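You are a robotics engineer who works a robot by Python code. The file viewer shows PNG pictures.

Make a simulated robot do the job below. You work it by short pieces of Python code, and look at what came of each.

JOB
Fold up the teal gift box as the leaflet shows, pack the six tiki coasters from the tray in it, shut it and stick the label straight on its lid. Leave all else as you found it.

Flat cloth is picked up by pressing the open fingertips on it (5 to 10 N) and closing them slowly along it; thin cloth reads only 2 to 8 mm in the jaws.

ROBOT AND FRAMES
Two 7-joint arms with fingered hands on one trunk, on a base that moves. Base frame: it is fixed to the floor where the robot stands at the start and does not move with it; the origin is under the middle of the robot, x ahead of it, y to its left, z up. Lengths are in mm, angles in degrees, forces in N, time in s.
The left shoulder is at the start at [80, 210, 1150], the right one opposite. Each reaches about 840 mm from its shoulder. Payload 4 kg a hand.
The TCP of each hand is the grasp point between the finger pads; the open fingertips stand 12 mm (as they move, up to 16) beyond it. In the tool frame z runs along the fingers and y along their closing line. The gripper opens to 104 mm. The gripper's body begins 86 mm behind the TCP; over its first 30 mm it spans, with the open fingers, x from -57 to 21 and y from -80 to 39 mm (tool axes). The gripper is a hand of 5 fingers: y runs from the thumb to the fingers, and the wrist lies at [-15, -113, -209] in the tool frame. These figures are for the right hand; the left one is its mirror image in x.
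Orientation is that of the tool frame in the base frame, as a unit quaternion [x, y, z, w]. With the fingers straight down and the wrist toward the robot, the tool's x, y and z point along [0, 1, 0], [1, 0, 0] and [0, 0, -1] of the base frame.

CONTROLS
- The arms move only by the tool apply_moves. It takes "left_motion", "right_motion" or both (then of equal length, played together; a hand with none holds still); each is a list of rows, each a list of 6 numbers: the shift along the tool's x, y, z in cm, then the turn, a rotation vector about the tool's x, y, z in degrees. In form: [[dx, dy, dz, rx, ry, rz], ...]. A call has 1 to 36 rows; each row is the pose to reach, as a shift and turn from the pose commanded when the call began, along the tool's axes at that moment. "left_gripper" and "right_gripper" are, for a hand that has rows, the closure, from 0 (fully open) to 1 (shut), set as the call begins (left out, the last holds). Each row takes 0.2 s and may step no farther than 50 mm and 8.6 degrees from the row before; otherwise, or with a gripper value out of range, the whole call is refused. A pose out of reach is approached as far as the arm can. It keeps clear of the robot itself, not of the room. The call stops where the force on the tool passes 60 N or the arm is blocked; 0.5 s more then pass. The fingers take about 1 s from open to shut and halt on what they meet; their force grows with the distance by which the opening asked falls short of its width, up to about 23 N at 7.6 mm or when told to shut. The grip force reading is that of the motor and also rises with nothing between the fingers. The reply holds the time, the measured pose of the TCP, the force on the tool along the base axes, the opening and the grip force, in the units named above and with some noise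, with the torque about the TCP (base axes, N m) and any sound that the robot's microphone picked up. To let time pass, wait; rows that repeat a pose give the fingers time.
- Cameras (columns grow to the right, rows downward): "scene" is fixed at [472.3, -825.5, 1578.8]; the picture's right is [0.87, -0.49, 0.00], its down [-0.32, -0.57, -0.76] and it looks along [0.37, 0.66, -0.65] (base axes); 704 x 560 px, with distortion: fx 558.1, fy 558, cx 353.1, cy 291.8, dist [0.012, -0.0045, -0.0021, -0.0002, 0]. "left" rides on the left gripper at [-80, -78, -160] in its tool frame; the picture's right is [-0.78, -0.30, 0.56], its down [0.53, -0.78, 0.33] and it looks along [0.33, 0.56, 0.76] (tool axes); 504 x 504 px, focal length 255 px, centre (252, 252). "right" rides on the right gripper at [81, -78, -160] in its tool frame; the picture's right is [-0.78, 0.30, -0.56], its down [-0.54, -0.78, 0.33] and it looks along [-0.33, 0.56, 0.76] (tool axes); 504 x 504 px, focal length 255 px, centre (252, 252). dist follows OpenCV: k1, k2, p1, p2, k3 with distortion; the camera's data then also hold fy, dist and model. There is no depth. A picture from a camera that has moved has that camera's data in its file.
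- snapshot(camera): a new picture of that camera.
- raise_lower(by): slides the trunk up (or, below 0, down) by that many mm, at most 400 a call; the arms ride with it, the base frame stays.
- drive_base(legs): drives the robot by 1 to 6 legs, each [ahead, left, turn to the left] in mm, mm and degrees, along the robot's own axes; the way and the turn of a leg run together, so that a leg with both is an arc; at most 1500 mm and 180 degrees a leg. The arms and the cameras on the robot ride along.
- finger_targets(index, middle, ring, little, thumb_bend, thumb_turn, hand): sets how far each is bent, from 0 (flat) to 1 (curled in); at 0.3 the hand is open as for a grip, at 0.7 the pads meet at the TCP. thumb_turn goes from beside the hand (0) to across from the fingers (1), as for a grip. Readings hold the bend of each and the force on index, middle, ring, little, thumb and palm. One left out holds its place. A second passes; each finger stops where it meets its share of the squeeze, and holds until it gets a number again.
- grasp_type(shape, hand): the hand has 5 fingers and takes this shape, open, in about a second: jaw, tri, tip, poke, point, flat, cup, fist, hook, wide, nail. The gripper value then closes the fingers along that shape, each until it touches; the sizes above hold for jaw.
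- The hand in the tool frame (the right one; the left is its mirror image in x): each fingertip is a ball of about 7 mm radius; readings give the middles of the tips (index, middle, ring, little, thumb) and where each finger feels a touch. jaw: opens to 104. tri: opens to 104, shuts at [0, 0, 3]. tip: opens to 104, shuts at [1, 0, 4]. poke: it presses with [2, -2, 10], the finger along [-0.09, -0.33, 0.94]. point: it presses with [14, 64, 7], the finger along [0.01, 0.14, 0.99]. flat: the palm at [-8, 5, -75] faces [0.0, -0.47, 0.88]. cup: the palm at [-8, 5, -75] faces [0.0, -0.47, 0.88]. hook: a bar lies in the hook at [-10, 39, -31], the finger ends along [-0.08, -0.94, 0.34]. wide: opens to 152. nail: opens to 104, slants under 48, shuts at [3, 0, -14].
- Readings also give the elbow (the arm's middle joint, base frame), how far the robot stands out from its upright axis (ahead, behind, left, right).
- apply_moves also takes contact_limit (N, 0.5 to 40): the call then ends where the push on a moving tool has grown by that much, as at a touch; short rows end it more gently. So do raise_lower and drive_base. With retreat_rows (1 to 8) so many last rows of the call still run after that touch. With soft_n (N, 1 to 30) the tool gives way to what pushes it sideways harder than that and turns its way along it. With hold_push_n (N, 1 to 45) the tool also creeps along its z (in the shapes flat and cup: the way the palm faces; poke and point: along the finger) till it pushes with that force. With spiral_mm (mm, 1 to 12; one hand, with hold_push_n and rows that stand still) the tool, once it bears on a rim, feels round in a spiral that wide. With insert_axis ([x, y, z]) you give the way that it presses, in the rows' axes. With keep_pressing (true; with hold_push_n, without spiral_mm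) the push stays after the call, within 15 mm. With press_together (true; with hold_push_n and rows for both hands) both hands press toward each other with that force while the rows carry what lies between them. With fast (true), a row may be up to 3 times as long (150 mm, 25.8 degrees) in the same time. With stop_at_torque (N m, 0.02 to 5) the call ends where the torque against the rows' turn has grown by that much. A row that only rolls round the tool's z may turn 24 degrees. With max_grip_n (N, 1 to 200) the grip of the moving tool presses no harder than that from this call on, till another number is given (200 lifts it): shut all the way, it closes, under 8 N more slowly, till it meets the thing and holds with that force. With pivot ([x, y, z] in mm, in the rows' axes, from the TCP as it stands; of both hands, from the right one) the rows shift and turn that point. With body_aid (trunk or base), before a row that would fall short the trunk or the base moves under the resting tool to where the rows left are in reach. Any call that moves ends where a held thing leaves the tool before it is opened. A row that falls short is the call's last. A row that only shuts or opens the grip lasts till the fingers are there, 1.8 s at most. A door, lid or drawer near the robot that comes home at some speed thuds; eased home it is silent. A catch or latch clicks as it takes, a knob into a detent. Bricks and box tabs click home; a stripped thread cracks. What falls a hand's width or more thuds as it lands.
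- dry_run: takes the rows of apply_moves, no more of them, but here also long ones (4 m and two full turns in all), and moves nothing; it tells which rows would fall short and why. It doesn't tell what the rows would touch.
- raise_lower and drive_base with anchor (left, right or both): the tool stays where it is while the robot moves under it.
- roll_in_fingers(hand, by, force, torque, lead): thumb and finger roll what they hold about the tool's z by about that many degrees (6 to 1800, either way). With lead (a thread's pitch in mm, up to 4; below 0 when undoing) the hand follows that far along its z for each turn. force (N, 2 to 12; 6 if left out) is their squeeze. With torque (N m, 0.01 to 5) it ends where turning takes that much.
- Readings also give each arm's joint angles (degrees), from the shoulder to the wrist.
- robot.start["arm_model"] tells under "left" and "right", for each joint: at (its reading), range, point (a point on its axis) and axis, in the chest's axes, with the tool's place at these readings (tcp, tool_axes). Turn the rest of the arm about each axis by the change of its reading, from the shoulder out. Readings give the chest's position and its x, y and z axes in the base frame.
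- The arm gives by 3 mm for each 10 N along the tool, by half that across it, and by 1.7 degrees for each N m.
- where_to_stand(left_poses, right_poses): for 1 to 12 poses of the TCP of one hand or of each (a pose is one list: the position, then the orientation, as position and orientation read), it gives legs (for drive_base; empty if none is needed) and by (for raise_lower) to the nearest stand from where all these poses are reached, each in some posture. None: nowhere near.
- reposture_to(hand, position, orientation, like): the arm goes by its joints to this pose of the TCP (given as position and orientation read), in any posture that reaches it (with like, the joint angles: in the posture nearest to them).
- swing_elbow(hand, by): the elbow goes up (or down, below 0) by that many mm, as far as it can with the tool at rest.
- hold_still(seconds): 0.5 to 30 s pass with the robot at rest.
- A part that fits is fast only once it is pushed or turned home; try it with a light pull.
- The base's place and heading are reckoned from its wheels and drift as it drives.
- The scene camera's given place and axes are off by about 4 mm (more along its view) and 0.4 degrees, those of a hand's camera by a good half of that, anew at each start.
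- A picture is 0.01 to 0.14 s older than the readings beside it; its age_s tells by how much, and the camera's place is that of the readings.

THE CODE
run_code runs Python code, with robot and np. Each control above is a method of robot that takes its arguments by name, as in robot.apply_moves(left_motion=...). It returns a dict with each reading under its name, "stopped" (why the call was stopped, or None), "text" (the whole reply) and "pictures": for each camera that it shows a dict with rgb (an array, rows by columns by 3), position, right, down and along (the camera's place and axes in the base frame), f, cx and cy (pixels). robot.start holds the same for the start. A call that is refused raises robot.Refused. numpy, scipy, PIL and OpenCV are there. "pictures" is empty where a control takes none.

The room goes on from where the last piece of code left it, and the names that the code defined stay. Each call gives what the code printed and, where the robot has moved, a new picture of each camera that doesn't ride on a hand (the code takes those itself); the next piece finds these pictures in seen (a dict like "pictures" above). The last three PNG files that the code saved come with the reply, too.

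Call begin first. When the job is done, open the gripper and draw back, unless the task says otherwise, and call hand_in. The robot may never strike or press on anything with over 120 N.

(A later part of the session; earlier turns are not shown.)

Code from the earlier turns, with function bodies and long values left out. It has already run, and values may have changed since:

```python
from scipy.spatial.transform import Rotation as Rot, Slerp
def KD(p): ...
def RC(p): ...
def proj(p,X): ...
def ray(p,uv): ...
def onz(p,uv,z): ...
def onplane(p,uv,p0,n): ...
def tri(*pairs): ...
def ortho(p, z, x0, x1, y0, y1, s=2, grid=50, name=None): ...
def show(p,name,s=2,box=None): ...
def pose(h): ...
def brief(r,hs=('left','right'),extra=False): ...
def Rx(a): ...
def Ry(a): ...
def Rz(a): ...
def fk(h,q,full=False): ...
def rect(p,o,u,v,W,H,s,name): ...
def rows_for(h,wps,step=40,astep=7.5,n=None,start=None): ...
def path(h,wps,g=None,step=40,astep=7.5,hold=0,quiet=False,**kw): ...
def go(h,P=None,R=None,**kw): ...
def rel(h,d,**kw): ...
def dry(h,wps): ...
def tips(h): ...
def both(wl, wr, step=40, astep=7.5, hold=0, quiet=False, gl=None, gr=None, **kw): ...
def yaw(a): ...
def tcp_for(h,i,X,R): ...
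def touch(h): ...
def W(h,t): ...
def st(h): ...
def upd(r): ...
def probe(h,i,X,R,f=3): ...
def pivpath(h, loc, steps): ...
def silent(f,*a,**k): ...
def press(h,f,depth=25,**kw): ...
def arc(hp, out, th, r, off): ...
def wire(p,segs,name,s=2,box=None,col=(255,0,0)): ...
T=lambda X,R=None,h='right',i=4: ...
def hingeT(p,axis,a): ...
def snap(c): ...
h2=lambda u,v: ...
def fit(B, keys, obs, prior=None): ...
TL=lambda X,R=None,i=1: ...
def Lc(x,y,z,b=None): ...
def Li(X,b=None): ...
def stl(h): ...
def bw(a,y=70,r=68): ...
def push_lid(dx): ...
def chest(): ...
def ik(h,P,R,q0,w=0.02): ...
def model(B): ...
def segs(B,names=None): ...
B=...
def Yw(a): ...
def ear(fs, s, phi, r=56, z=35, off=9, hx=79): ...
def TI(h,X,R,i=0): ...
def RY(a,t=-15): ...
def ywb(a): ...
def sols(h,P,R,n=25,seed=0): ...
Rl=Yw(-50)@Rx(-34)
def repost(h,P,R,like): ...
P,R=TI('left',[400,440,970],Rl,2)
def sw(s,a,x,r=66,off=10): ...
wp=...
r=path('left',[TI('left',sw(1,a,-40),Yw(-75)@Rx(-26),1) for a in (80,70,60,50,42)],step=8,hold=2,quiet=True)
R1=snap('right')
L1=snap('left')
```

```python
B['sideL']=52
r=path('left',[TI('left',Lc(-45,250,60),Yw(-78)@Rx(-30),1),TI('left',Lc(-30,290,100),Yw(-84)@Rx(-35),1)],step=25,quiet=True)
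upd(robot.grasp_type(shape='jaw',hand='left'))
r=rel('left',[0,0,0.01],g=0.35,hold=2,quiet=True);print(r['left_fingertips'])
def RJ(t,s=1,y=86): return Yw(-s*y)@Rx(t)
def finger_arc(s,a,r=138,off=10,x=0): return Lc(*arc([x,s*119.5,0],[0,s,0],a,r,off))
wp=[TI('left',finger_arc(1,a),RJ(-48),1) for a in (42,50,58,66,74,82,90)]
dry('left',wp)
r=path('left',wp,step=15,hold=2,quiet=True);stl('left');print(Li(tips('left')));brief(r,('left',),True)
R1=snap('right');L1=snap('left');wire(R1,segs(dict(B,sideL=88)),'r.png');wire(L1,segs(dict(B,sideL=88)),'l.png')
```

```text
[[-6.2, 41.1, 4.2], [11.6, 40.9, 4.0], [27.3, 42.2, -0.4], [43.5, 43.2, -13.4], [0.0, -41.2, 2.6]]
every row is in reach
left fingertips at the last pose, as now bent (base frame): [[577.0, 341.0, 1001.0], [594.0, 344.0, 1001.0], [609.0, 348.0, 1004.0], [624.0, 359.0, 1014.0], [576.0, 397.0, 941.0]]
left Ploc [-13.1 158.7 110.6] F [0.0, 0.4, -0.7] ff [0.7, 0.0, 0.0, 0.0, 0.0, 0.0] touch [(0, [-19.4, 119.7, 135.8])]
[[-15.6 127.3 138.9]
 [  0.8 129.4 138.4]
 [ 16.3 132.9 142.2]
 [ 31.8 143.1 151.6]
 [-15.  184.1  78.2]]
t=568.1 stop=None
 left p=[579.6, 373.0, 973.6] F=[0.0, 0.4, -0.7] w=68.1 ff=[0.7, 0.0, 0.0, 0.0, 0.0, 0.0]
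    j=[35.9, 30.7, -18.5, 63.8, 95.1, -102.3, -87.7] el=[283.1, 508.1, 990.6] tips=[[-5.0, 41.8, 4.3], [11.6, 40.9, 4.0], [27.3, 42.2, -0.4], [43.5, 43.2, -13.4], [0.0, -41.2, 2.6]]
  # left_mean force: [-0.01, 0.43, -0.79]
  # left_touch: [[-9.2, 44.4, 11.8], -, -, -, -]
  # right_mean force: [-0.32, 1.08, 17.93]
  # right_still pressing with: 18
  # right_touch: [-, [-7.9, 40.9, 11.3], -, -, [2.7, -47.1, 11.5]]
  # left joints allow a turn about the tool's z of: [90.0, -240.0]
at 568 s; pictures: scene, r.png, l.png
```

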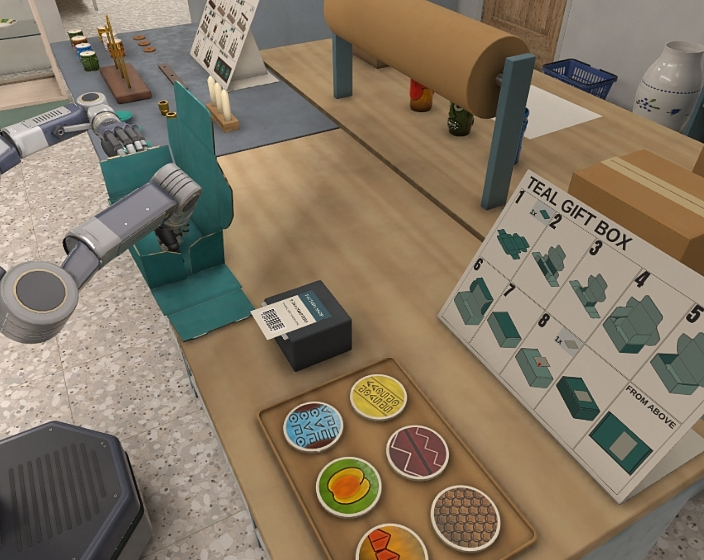

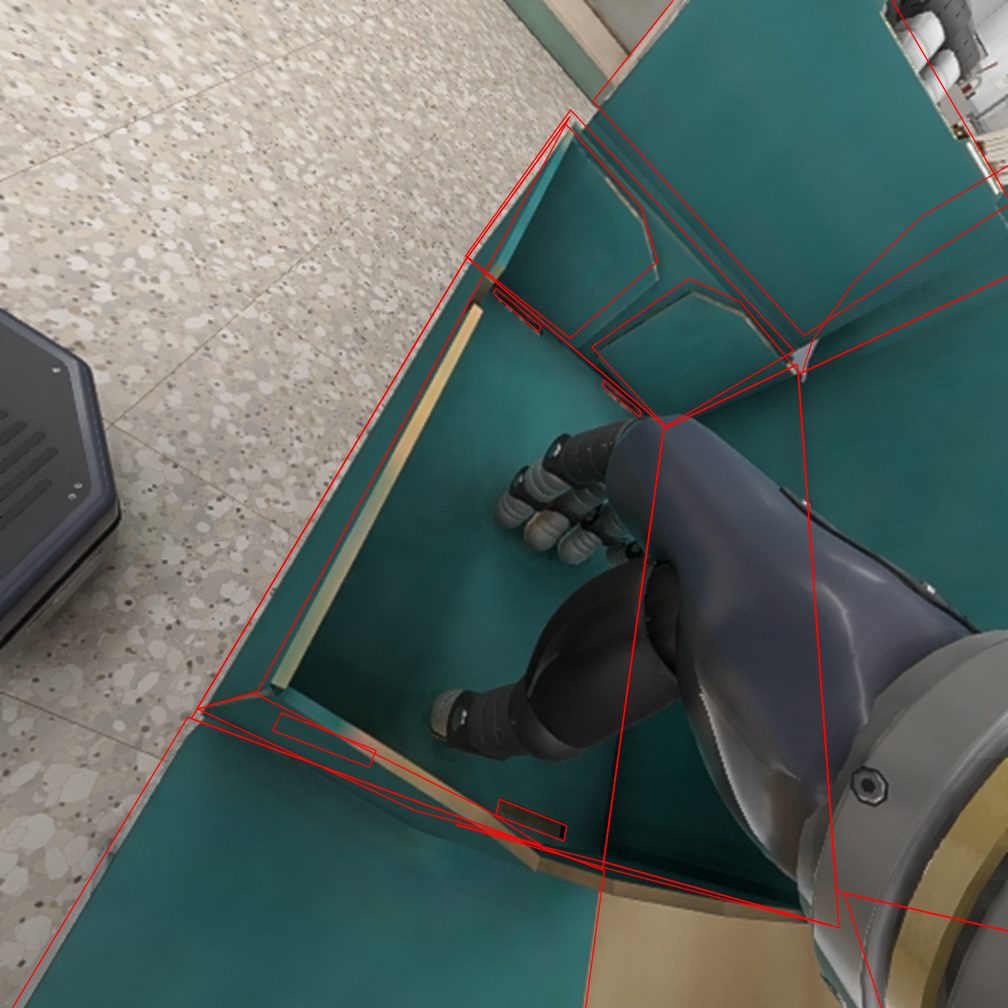

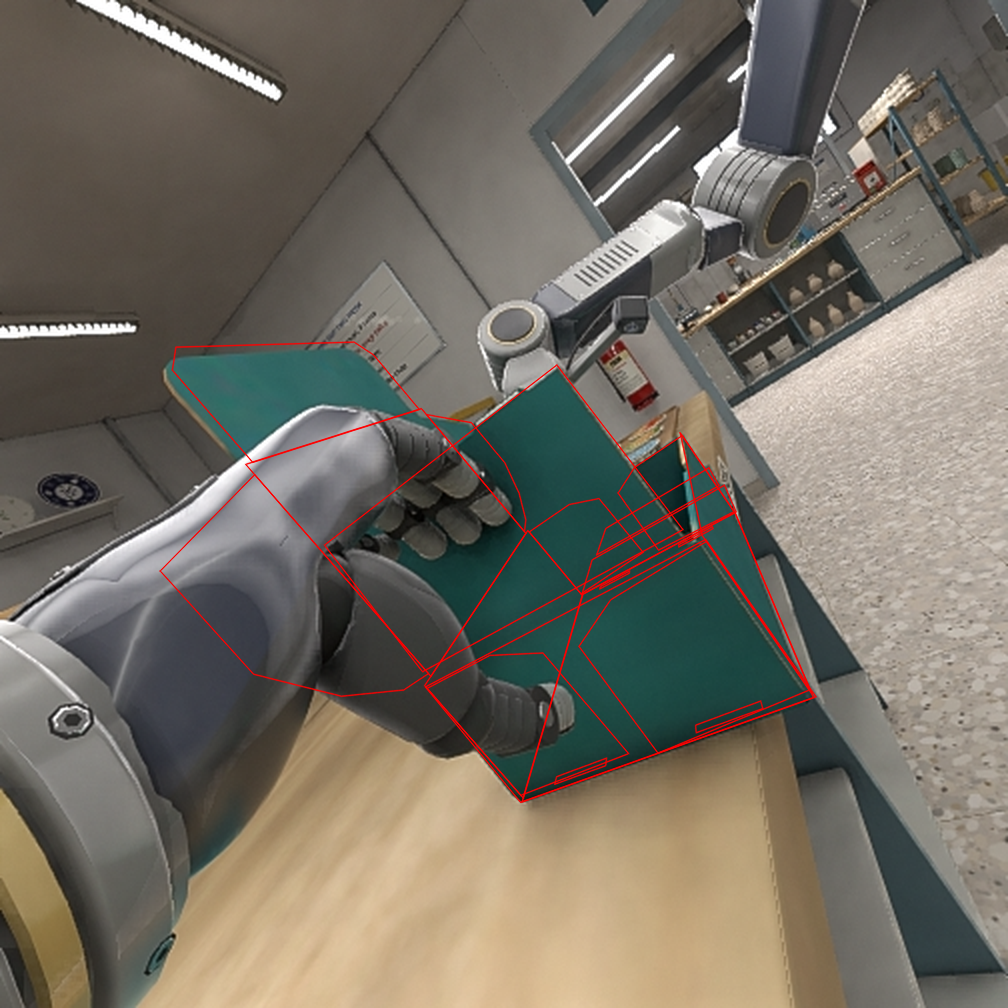

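```python
def inner(s,psi,r,off=10,x=0):
    t=np.radians(psi);return Lc(x,s*(116-r*np.sin(t)+off*np.cos(t)),86+r*np.cos(t)+off*np.sin(t))
r=path('left',[TI('left',inner(1,p,rr),RJ(t),1) for p,rr,t in ((10,54,-48),(20,55,-48),(32,56,-48),(45,57,-47))],step=8,hold=2,quiet=True);stl('left');print(Li(tips('left'))[[1,4]])
L1=snap('left');wire(L1,segs(dict(B,sideL=90,ridgeL=25,inL=20),['sideL','inL','front']),'l0.png')
r=path('left',[TI('left',inner(1,p,rr),RJ(t),1) for p,rr,t in ((53,58,-45),(60,59,-42),(68,60,-37),(75,61,-32))],step=8,astep=3,hold=2,quiet=True);stl('left');print(Li(tips('left'))[[1,4]])
R1=snap('right');L1=snap('left');b=dict(B,sideL=90,ridgeL=40,inL=35);wire(R1,segs(b,['sideL','inL','front']),'r.png');wire(L1,segs(b,['sideL','inL','front']),'l.png')
```

```text
left Ploc [-14.2 111.9 107.6] F [-0.1, 1.7, 1.4] ff [1.8, 0.0, 0.0, 0.0, 0.1, 0.0] touch [(0, [-21.0, 72.4, 132.4])]
[[ -0.6  81.9 134.8]
 [-15.8 138.   75.7]]
left Ploc [-13.5  94.6  92.9] F [0.0, 1.6, 1.3] ff [0.1, 1.8, 0.1, 0.1, 0.1, 0.0] touch [(1, [-3.6, 54.0, 104.7])]
[[  0.8  58.7 111.2]
 [-16.  128.1  68.9]]
at 572 s; pictures: scene, l0.png, r.png, l.png
```

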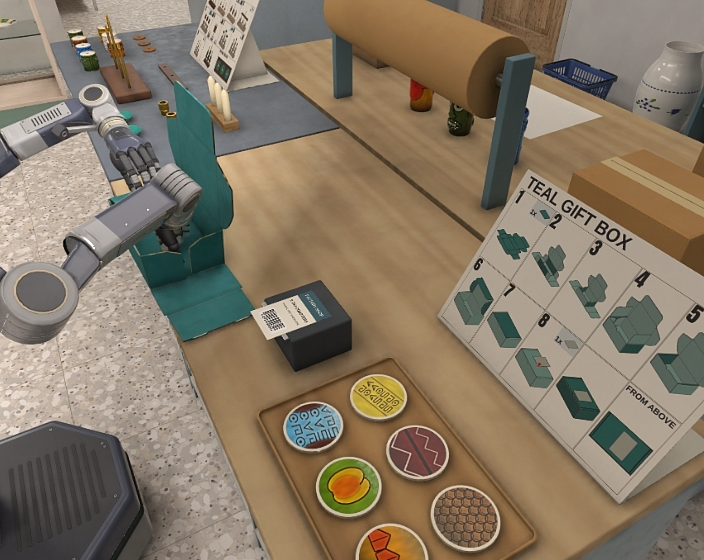

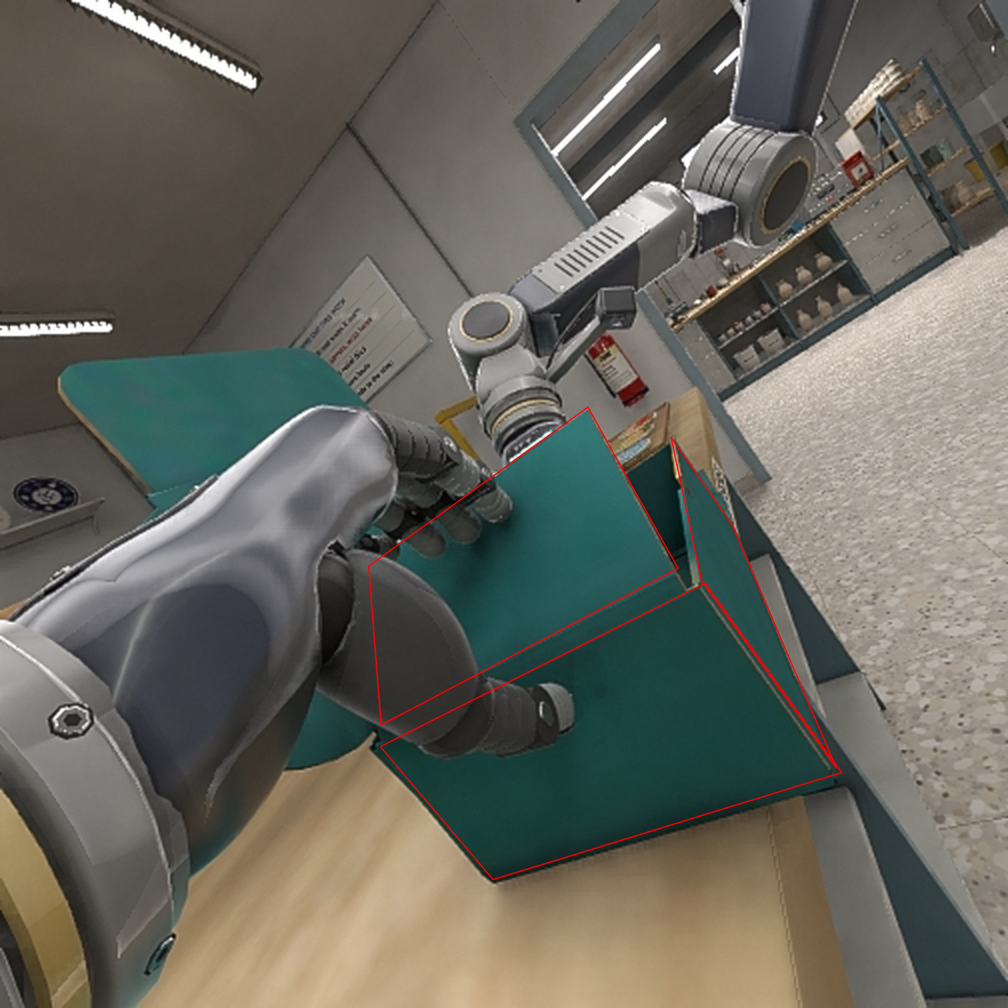

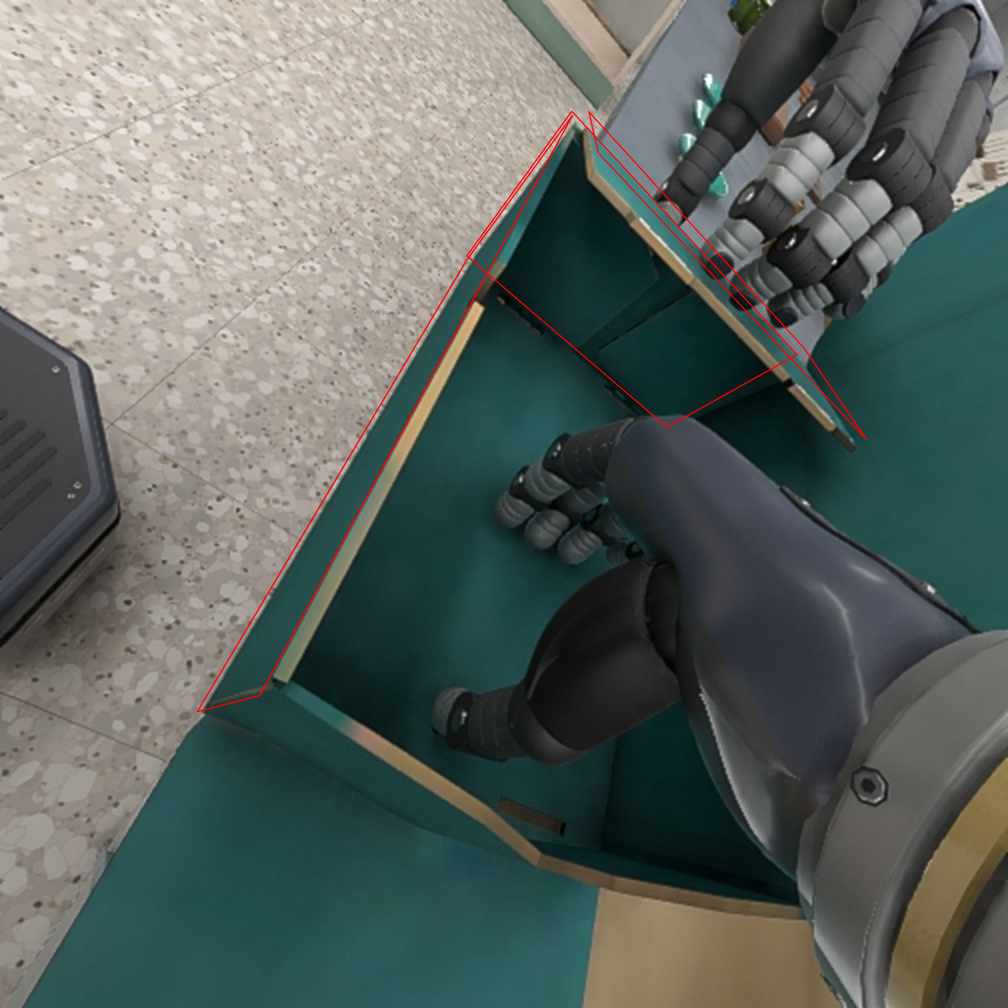

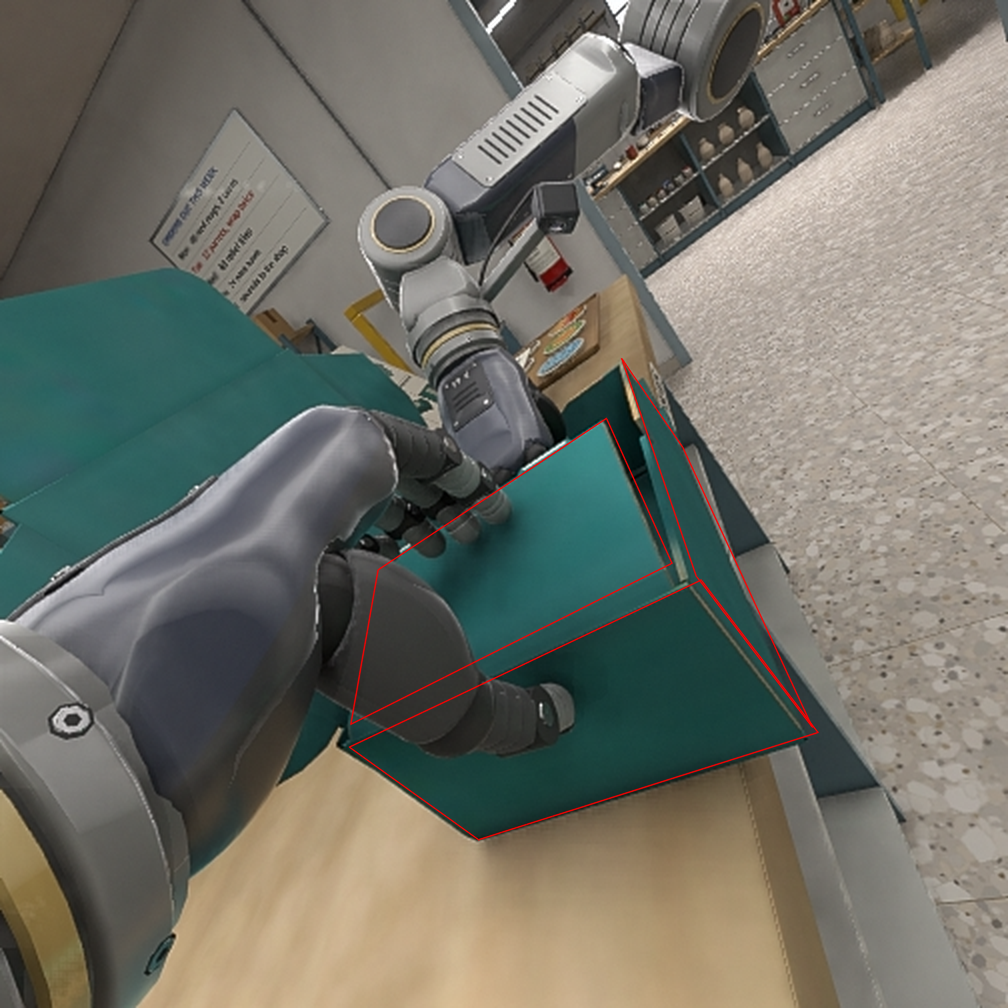

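```python
def pinch_step(h,s,ty,tz,tilt,d,x=-16,y=86,**kw):
    R=RJ(tilt,s,y);g=float(np.clip((118-d)/103,0,1))
    P=Lc(x,s*ty,tz)-R@np.array([0,-d/2,3])
    r=path(h,[(P,R)],g=g,step=4,astep=3,hold=1,quiet=True,**kw)
    snd=[l for l in r['text'].split('\n') if any(k in l.lower() for k in('sound','click','heard','micro','thud','crack'))]
    stl(h);print('   tips',Li(tips(h))[[1,4]].tolist(),r[h+'_gripper_width'],snd);return r
for a in ((129.5,67,-20,80.5),(129.5,60,-13,75),(129.5,55,-7,68),(129.5,50,-2,59.5)):
    r=pinch_step('left',1,*a,max_grip_n=20)
    if max(r['left_finger forces'])>9: break
R1=snap('right');L1=snap('left');b=dict(B,sideL=90,ridgeL=70,inL=66);wire(R1,segs(b,['sideL','inL','front']),'r.png');wire(L1,segs(b,['sideL','inL','front']),'l.png')
```

```text
left Ploc [-14.9  95.5  81.8] F [-0.9, -0.6, 1.8] ff [0.1, 1.7, 0.1, 0.1, 0.0, 0.1] touch [(1, [-0.7, 53.4, 84.8])]
   tips [[-0.6, 56.5, 92.0], [-17.5, 133.2, 65.3]] 67.4 []
left Ploc [-12.   92.8  71.4] F [0.2, 0.3, 1.5] ff [0.0, 1.5, 0.0, 0.0, 0.0, 0.0] touch [(1, [5.3, 53.8, 68.2])]
   tips [[1.4, 55.0, 76.8], [-14.7, 129.5, 59.8]] 61.3 []
left Ploc [-13.5  98.8  62.5] F [0.0, 1.7, 3.1] ff [0.4, 0.1, 1.5, 0.0, 2.6, 0.0] touch [(0, [-17.5, 72.0, 56.2]), (2, [18.5, 74.4, 57.9]), (4, [-14.8, 121.4, 57.3])]
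   tips [[-0.1, 68.2, 62.7], [-14.9, 128.1, 55.9]] 45.4 []
left Ploc [-14.9  98.7  54.5] F [-0.1, 1.9, 3.5] ff [0.8, 0.0, 1.1, 0.0, 1.8, 0.0] touch [(0, [-19.5, 74.0, 46.9]), (2, [17.2, 75.5, 48.4]), (4, [-16.1, 122.3, 50.7])]
   tips [[-1.4, 68.4, 51.4], [-16.4, 127.4, 50.4]] 43.7 []
at 578 s; pictures: scene, r.png, l.png
```

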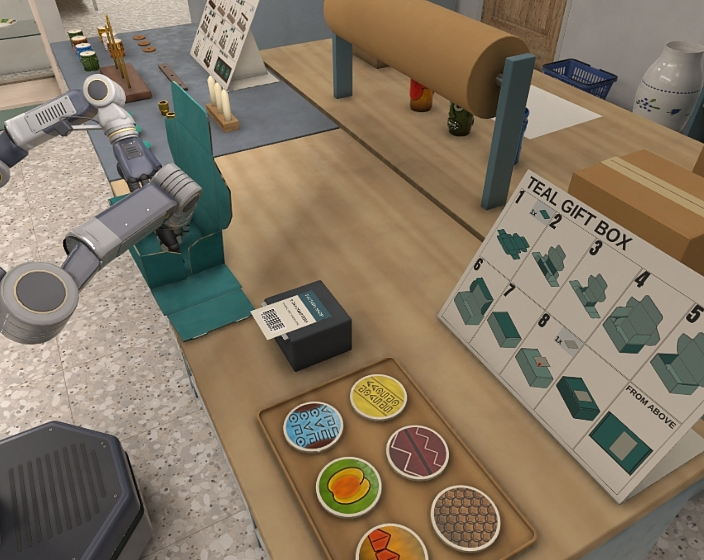

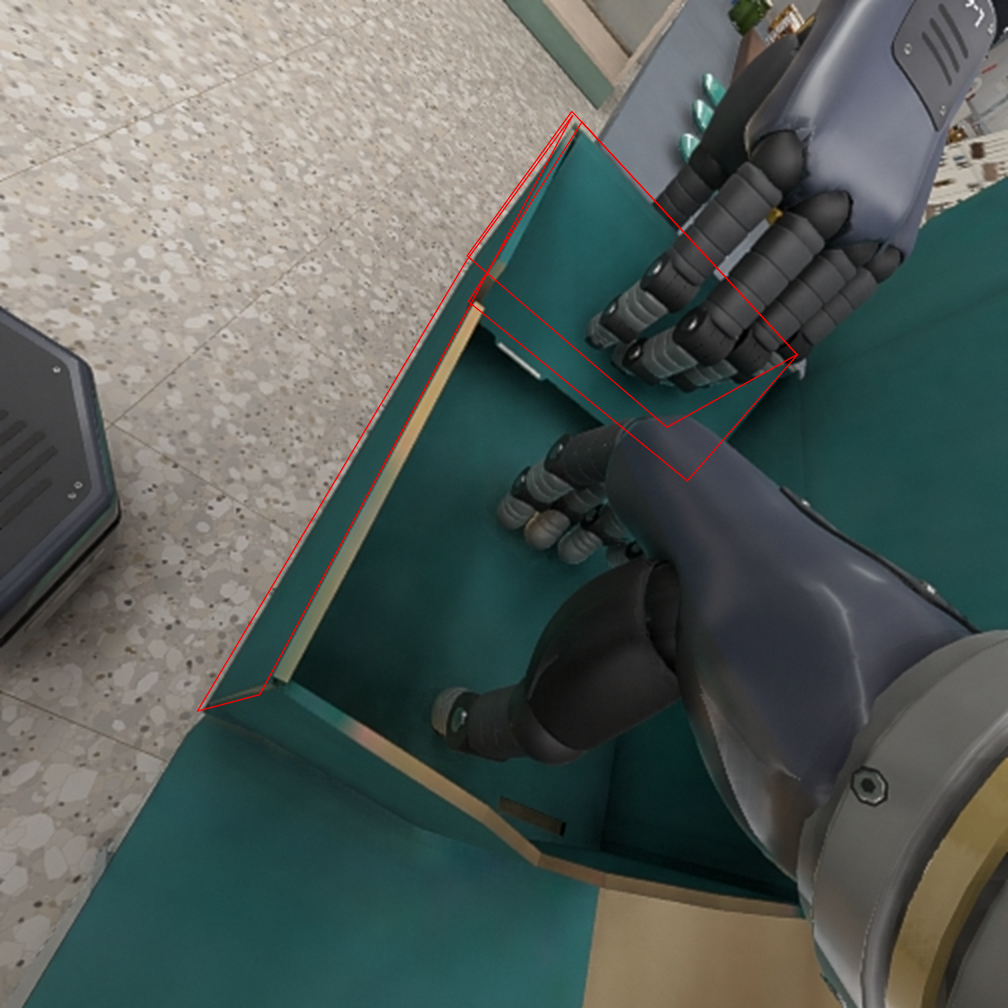

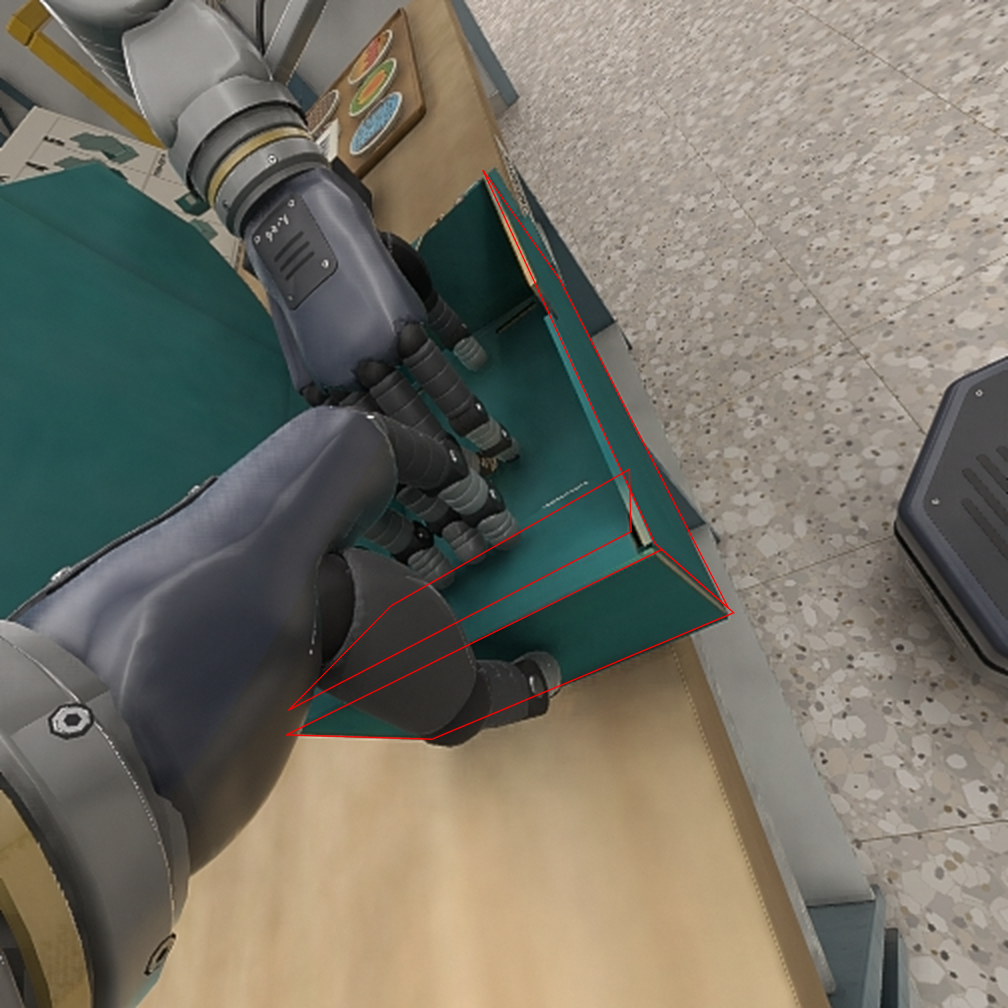

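```python
for a in ((129,46,0,49),(129,42,0,38),(129,39,0,29)):
    r=pinch_step('left',1,*a,max_grip_n=20)
R1=snap('right');L1=snap('left');show(R1,'r.png');show(L1,'l.png')
print(r['text'])
```

```text
left Ploc [-14.5 105.7  50.5] F [-1.1, 4.3, 5.3] ff [1.9, 0.2, 0.0, 0.0, 6.1, 0.0] touch [(0, [-19.1, 89.2, 44.2]), (4, [-16.5, 121.2, 48.7])]
   tips [[-2.0, 83.5, 47.3], [-15.3, 126.1, 48.6]] 32.3 []
left Ploc [-15.6 110.5  46.7] F [-1.1, 7.6, 7.9] ff [4.7, 0.8, 0.6, 0.0, 14.0, 0.0] touch [(0, [-20.1, 100.0, 42.2]), (1, [-3.8, 100.1, 43.0]), (2, [13.6, 100.1, 45.6]), (4, [-16.9, 120.6, 45.9])]
   tips [[-4.2, 93.3, 43.6], [-16.6, 125.5, 46.1]] 25.1 []
left Ploc [-13.8 111.2  44.9] F [-1.1, 2.1, 15.0] ff [10.1, 2.8, 2.7, 0.0, 17.1, 0.0] touch [(0, [-17.3, 100.1, 40.5]), (1, [-1.6, 99.7, 41.1]), (2, [14.9, 100.2, 44.2]), (4, [-14.8, 121.3, 43.9])]
   tips [[-2.0, 95.2, 43.1], [-14.9, 126.2, 44.2]] 23.1 []
time_s: 581.9
left_position: [581.5, 325.6, 907.9]
left_orientation: [0.998, 0.062, 0.002, 0.002]
left_ft_force: [-1.1, 2.1, 15.0]
left_ft_torque: [-0.02, -0.02, -0.03]
left_gripper_width: 23.1
left_grasp_force: 20.1
left_shape: jaw
left_bend: [0.65, 0.63, 0.63, 0.64, 0.62, 1.0]
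left_finger forces: [10.1, 2.8, 2.7, 0.0, 17.1, 0.0]
left_fingertips: [[-5.6, 14.9, 2.8], [10.7, 16.8, 1.9], [27.4, 18.2, 0.6], [43.0, 17.1, -12.8], [0.0, -15.0, 0.6]]
left_touch: [[-4.3, 10.8, 4.4], [11.3, 12.3, 3.9], [27.9, 12.9, 0.9], -, [-0.3, -10.1, 1.0]]
left_joint angles: [27.4, 35.0, -37.7, 80.8, 56.5, -93.7, -64.1]
left_elbow: [309.4, 506.5, 1004.9]
right_position: [597.0, 165.6, 874.5]
right_orientation: [-0.012, 1.0, 0.004, 0.005]
right_ft_force: [1.0, -1.5, 17.4]
right_still pressing with: 18
right_ft_torque: [-0.05, -0.02, 0.02]
right_gripper_width: 66.2
right_grasp_force: 0.0
right_shape: jaw
right_bend: [0.44, 0.44, 0.44, 0.44, 0.46, 0.99]
right_finger forces: [0.0, 8.4, 0.1, 0.0, 8.7, 0.0]
right_fingertips: [[6.3, 40.5, 3.8], [-10.9, 41.5, 4.2], [-27.2, 42.8, -0.3], [-43.3, 43.5, -12.5], [0.0, -40.6, 2.4]]
right_touch: [-, [-8.9, 42.2, 12.5], -, -, [3.9, -46.3, 10.8]]
right_joint angles: [28.8, 52.2, -72.1, 68.2, 81.6, -70.6, -64.0]
right_elbow: [370.6, -131.4, 1070.2]
left joints allow a turn about the tool's z of: [130.0, -150.0]
trunk travel left (down, up): [-634.0, 206.0]
robot x, y, heading: [91.8, 208.8, -0.1]
stands out: [565.0, 270.0, 357.0, 416.0]
chest position: [94.0, 210.6, 1258.6]
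chest axes: [[1.0, 0.0033, 0.0004], [-0.0033, 1.0, -0.0001], [-0.0004, 0.0001, 1.0]]
at 582 s; pictures: scene, r.png, l.png
```

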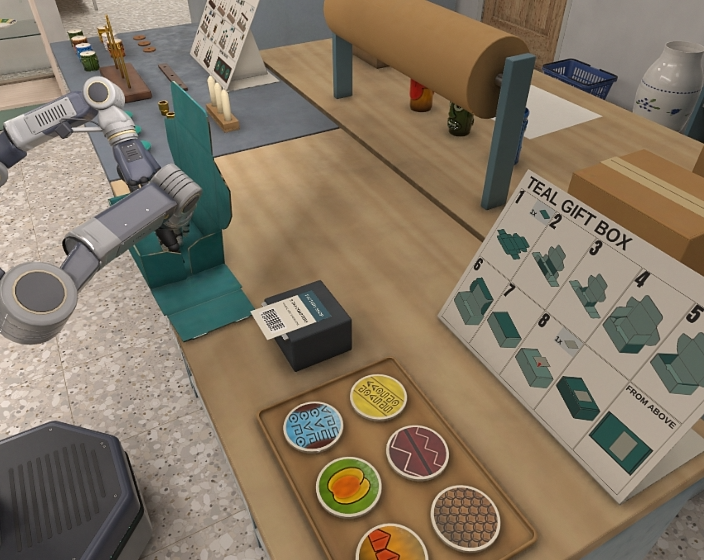

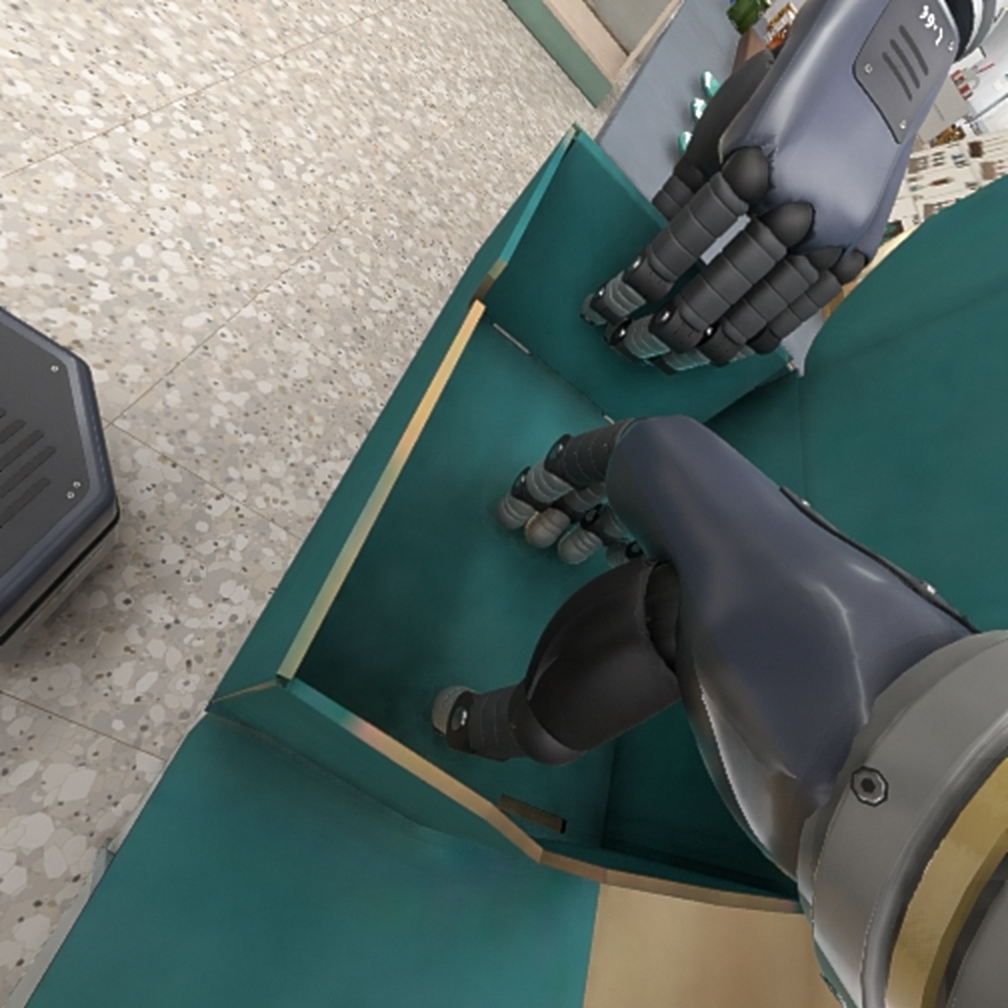

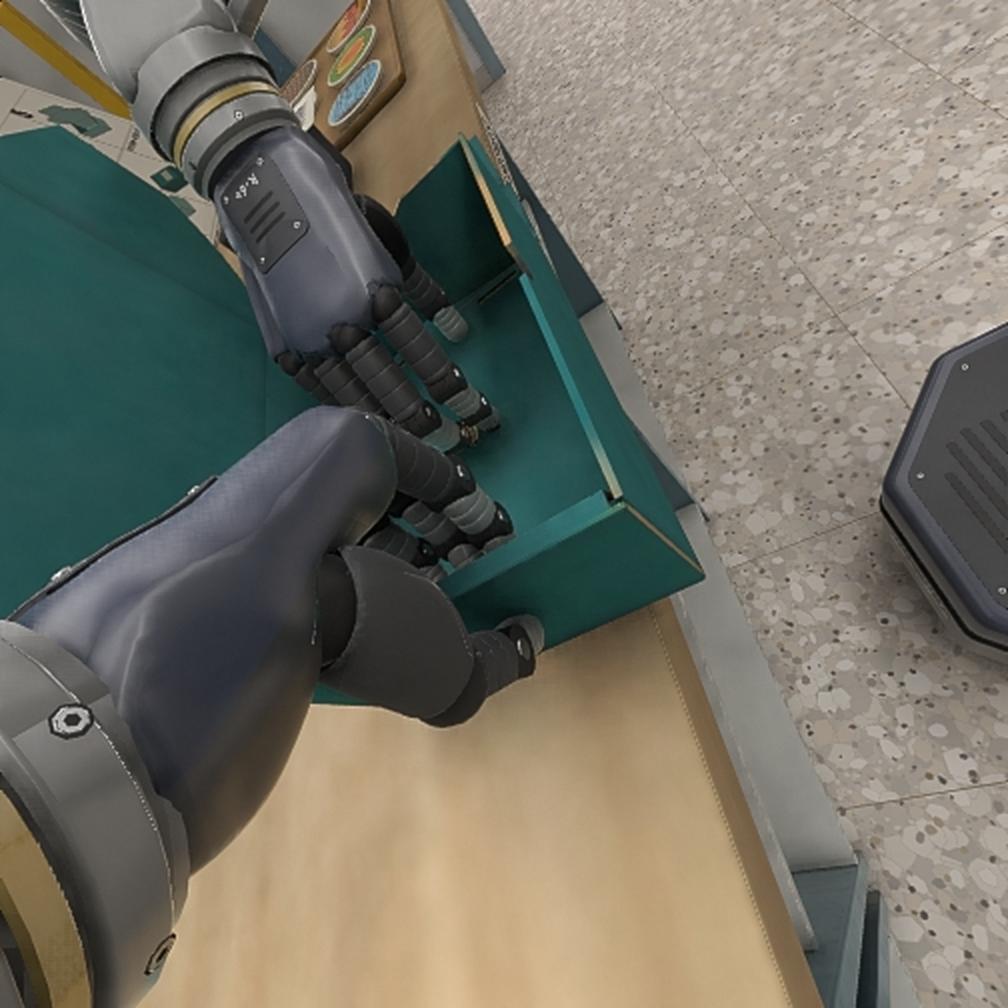

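```python
def snd(r): return [l for l in r['text'].split('\n') if any(k in l.lower() for k in('sound','click','heard','micro','thud','crack'))]
for dz in (3,2,2):
    r=rel('left',Rz(B['yaw'])@np.array([0,1,dz]),g=1.0,max_grip_n=20,hold=2,quiet=True);stl('left');print(r['left_gripper_width'],snd(r))
    if r['left_gripper_width']<14: break
R1=snap('right');L1=snap('left');show(R1,'r.png',4,(200,40,420,230));show(L1,'l.png')
```

```text
left Ploc [-15.8 113.9  45. ] F [0.9, -0.1, 10.0] ff [9.9, 2.8, 2.7, 0.1, 15.6, 0.0] touch [(0, [-19.7, 102.4, 40.9]), (1, [-4.2, 102.6, 40.8]), (2, [12.7, 102.6, 44.5]), (4, [-16.5, 122.5, 43.9])]
22.7 []
left Ploc [-15.7 114.4  45.3] F [0.7, -1.4, 5.7] ff [9.7, 3.6, 2.9, 0.0, 14.4, 0.0] touch [(0, [-20.8, 102.8, 41.1]), (1, [-3.6, 102.1, 41.8]), (2, [12.6, 103.5, 44.1]), (4, [-15.9, 122.5, 44.4])]
22.7 []
left Ploc [-14.3 114.4  45.9] F [1.8, -2.4, 2.9] ff [9.0, 4.5, 2.5, 0.4, 13.8, 0.1] touch [(0, [-19.8, 103.2, 42.2]), (1, [-2.7, 101.3, 42.4]), (2, [13.4, 103.2, 44.7]), (3, [29.7, 106.8, 56.5]), (4, [-15.1, 122.0, 45.0])]
21.6 []
at 584 s; pictures: scene, r.png, l.png
```

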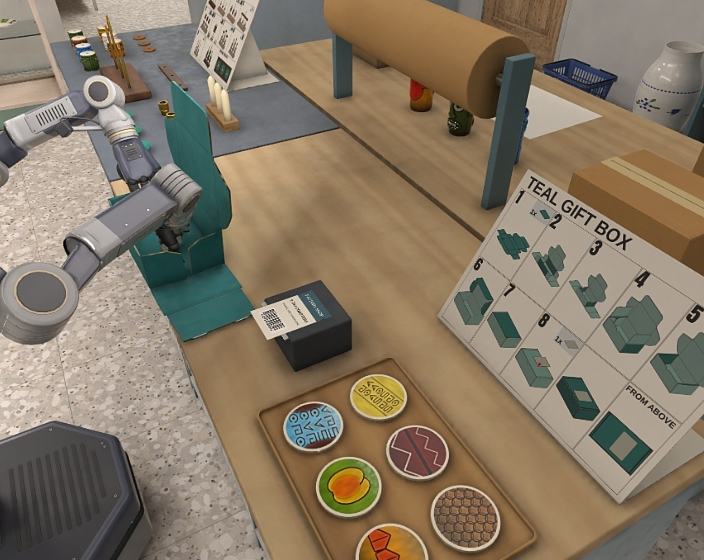

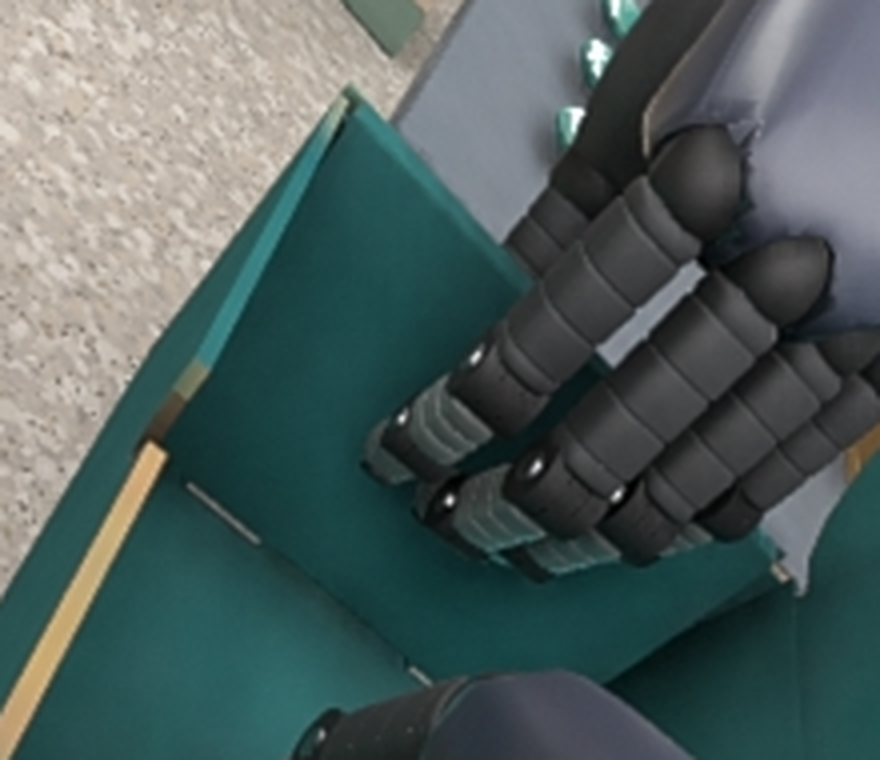

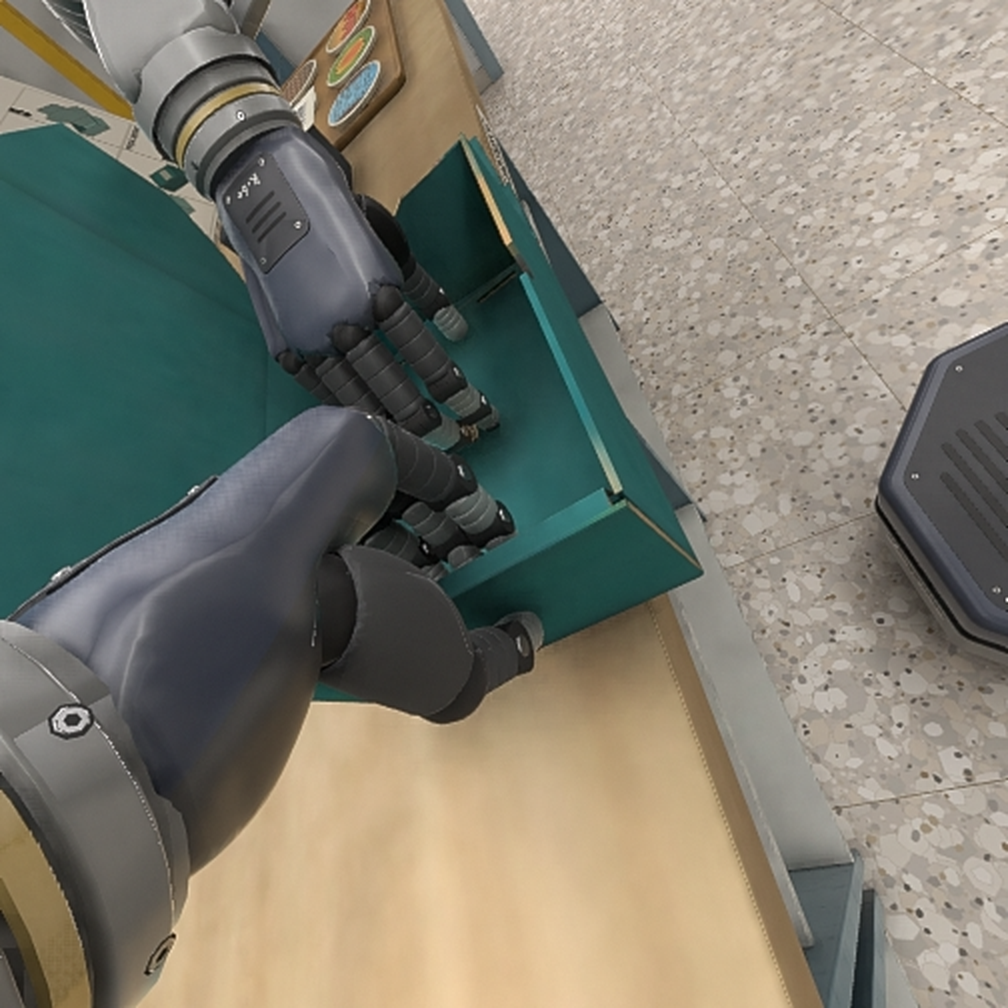

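```python
for dz in (2,2):
    r=rel('left',Rz(B['yaw'])@np.array([0,0.5,dz]),g=1.0,max_grip_n=200,hold=4,quiet=True);stl('left');print(r['left_gripper_width'],r['left_grasp_force'],snd(r));stl('right')
    if r['left_gripper_width']<14: break
R1=snap('right');L1=snap('left');show(R1,'r.png',4,(200,40,420,230))
```

```text
left Ploc [-14.8 115.1  46.7] F [1.6, -2.3, 1.0] ff [10.4, 4.8, 2.1, 1.3, 16.5, 0.1] touch [(0, [-19.6, 104.4, 42.6]), (1, [-3.4, 105.0, 41.9]), (2, [14.5, 105.1, 46.6]), (3, [27.3, 107.5, 57.5]), (4, [-15.8, 121.7, 44.7])]
17.1 22.3 []
right Ploc [ -5.8 -49.7  11.7] F [-0.7, 1.1, 18.4] ff [0.0, 4.1, 0.0, 0.1, 15.0, 0.0] touch [(1, [3.7, -9.2, -0.3]), (4, [-10.9, -96.4, -1.1])]
left Ploc [-14.5 115.6  46.7] F [-1.6, -3.2, 0.5] ff [9.5, 5.0, 1.5, 1.1, 15.8, 0.0] touch [(0, [-20.4, 107.0, 42.8]), (1, [-3.0, 107.2, 44.1]), (2, [13.7, 107.4, 46.2]), (3, [28.5, 109.4, 58.0]), (4, [-16.1, 122.5, 44.5])]
15.4 22.9 []
right Ploc [ -5.7 -49.9  11. ] F [1.2, 0.6, 17.7] ff [0.7, 7.5, 0.0, 0.0, 8.8, 0.1] touch [(0, [-14.5, -6.0, 0.7]), (1, [3.4, -9.5, -0.6]), (4, [-11.4, -96.3, -0.6])]
at 587 s; pictures: scene, r.png
```

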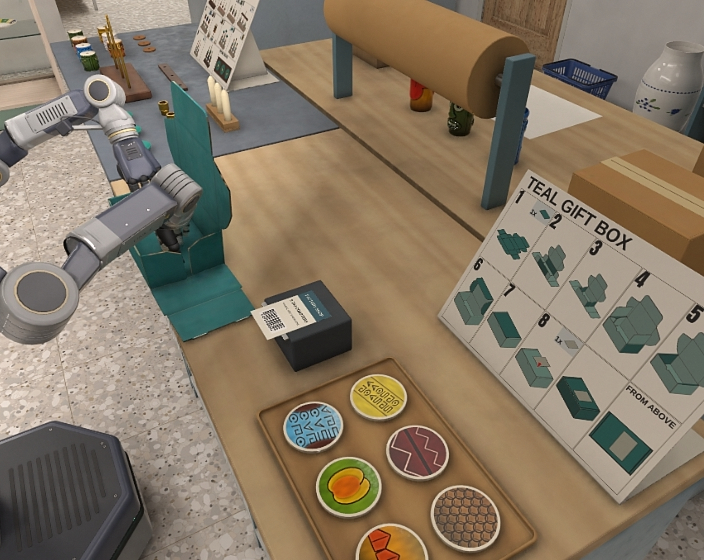

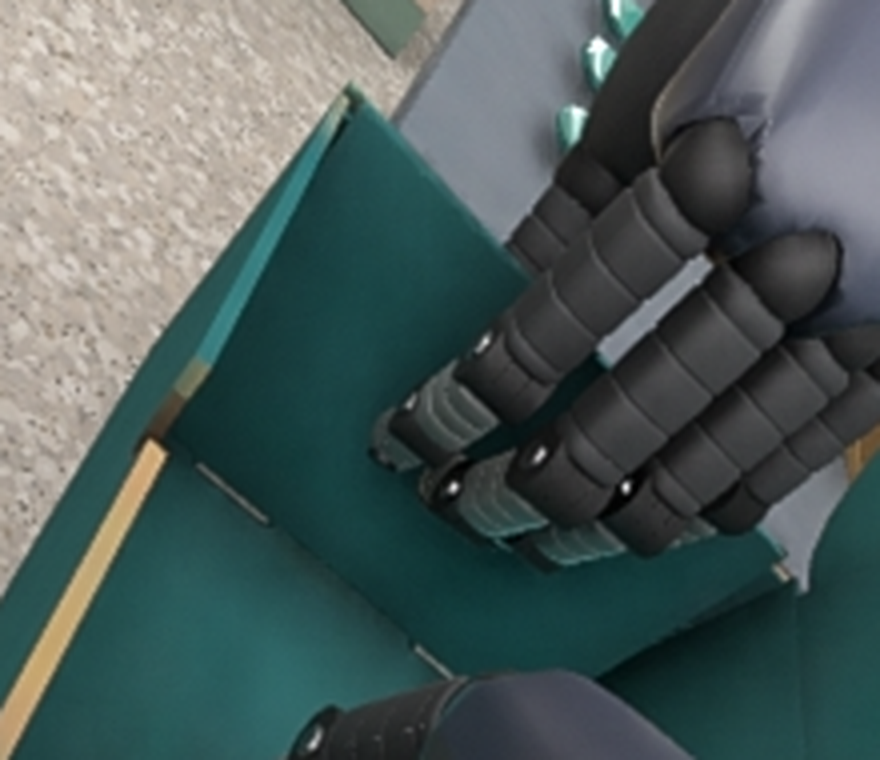

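```python
for dz in (1.5,1.5,0.5):
    r=rel('left',Rz(B['yaw'])@np.array([0,0,dz]),g=1.0,hold=6,quiet=True);stl('left');print(r['left_gripper_width'],r['left_grasp_force'],snd(r),[k for k in r if 'left' not in k and 'right' not in k])
    if snd(r): break
R1=snap('right');L1=snap('left');show(R1,'r.png',4,(200,40,420,230))
```

```text
left Ploc [-14.4 114.9  48.1] F [-1.5, 2.4, 0.5] ff [8.1, 4.9, 0.2, 0.3, 16.6, 0.1] touch [(0, [-19.3, 109.7, 45.6]), (1, [-1.1, 110.3, 46.7]), (4, [-14.6, 120.2, 46.1])]
9.0 22.7 [] ['stopped', 'text', 'time_s', 'robot x, y, heading', 'stands out', 'chest position', 'chest axes', 'pictures']
left Ploc [-13.3 115.8  49.6] F [-1.6, 3.0, 0.2] ff [8.3, 4.9, 0.2, 0.4, 16.5, 0.0] touch [(0, [-17.6, 112.2, 45.9]), (1, [-1.0, 110.9, 47.6]), (3, [30.6, 110.8, 62.1]), (4, [-13.3, 120.1, 47.1])]
8.5 23.4 [] ['stopped', 'text', 'time_s', 'robot x, y, heading', 'stands out', 'chest position', 'chest axes', 'pictures']
left Ploc [-13.1 115.7  49.4] F [-1.1, 2.1, 0.7] ff [8.0, 5.1, 1.1, 0.1, 16.8, 0.0] touch [(0, [-18.4, 111.2, 46.2]), (1, [-2.1, 112.1, 47.7]), (2, [15.6, 110.0, 50.3]), (4, [-13.0, 120.6, 46.2])]
7.8 23.4 [] ['stopped', 'text', 'time_s', 'robot x, y, heading', 'stands out', 'chest position', 'chest axes', 'pictures']
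at 592 s; pictures: scene, r.png
```

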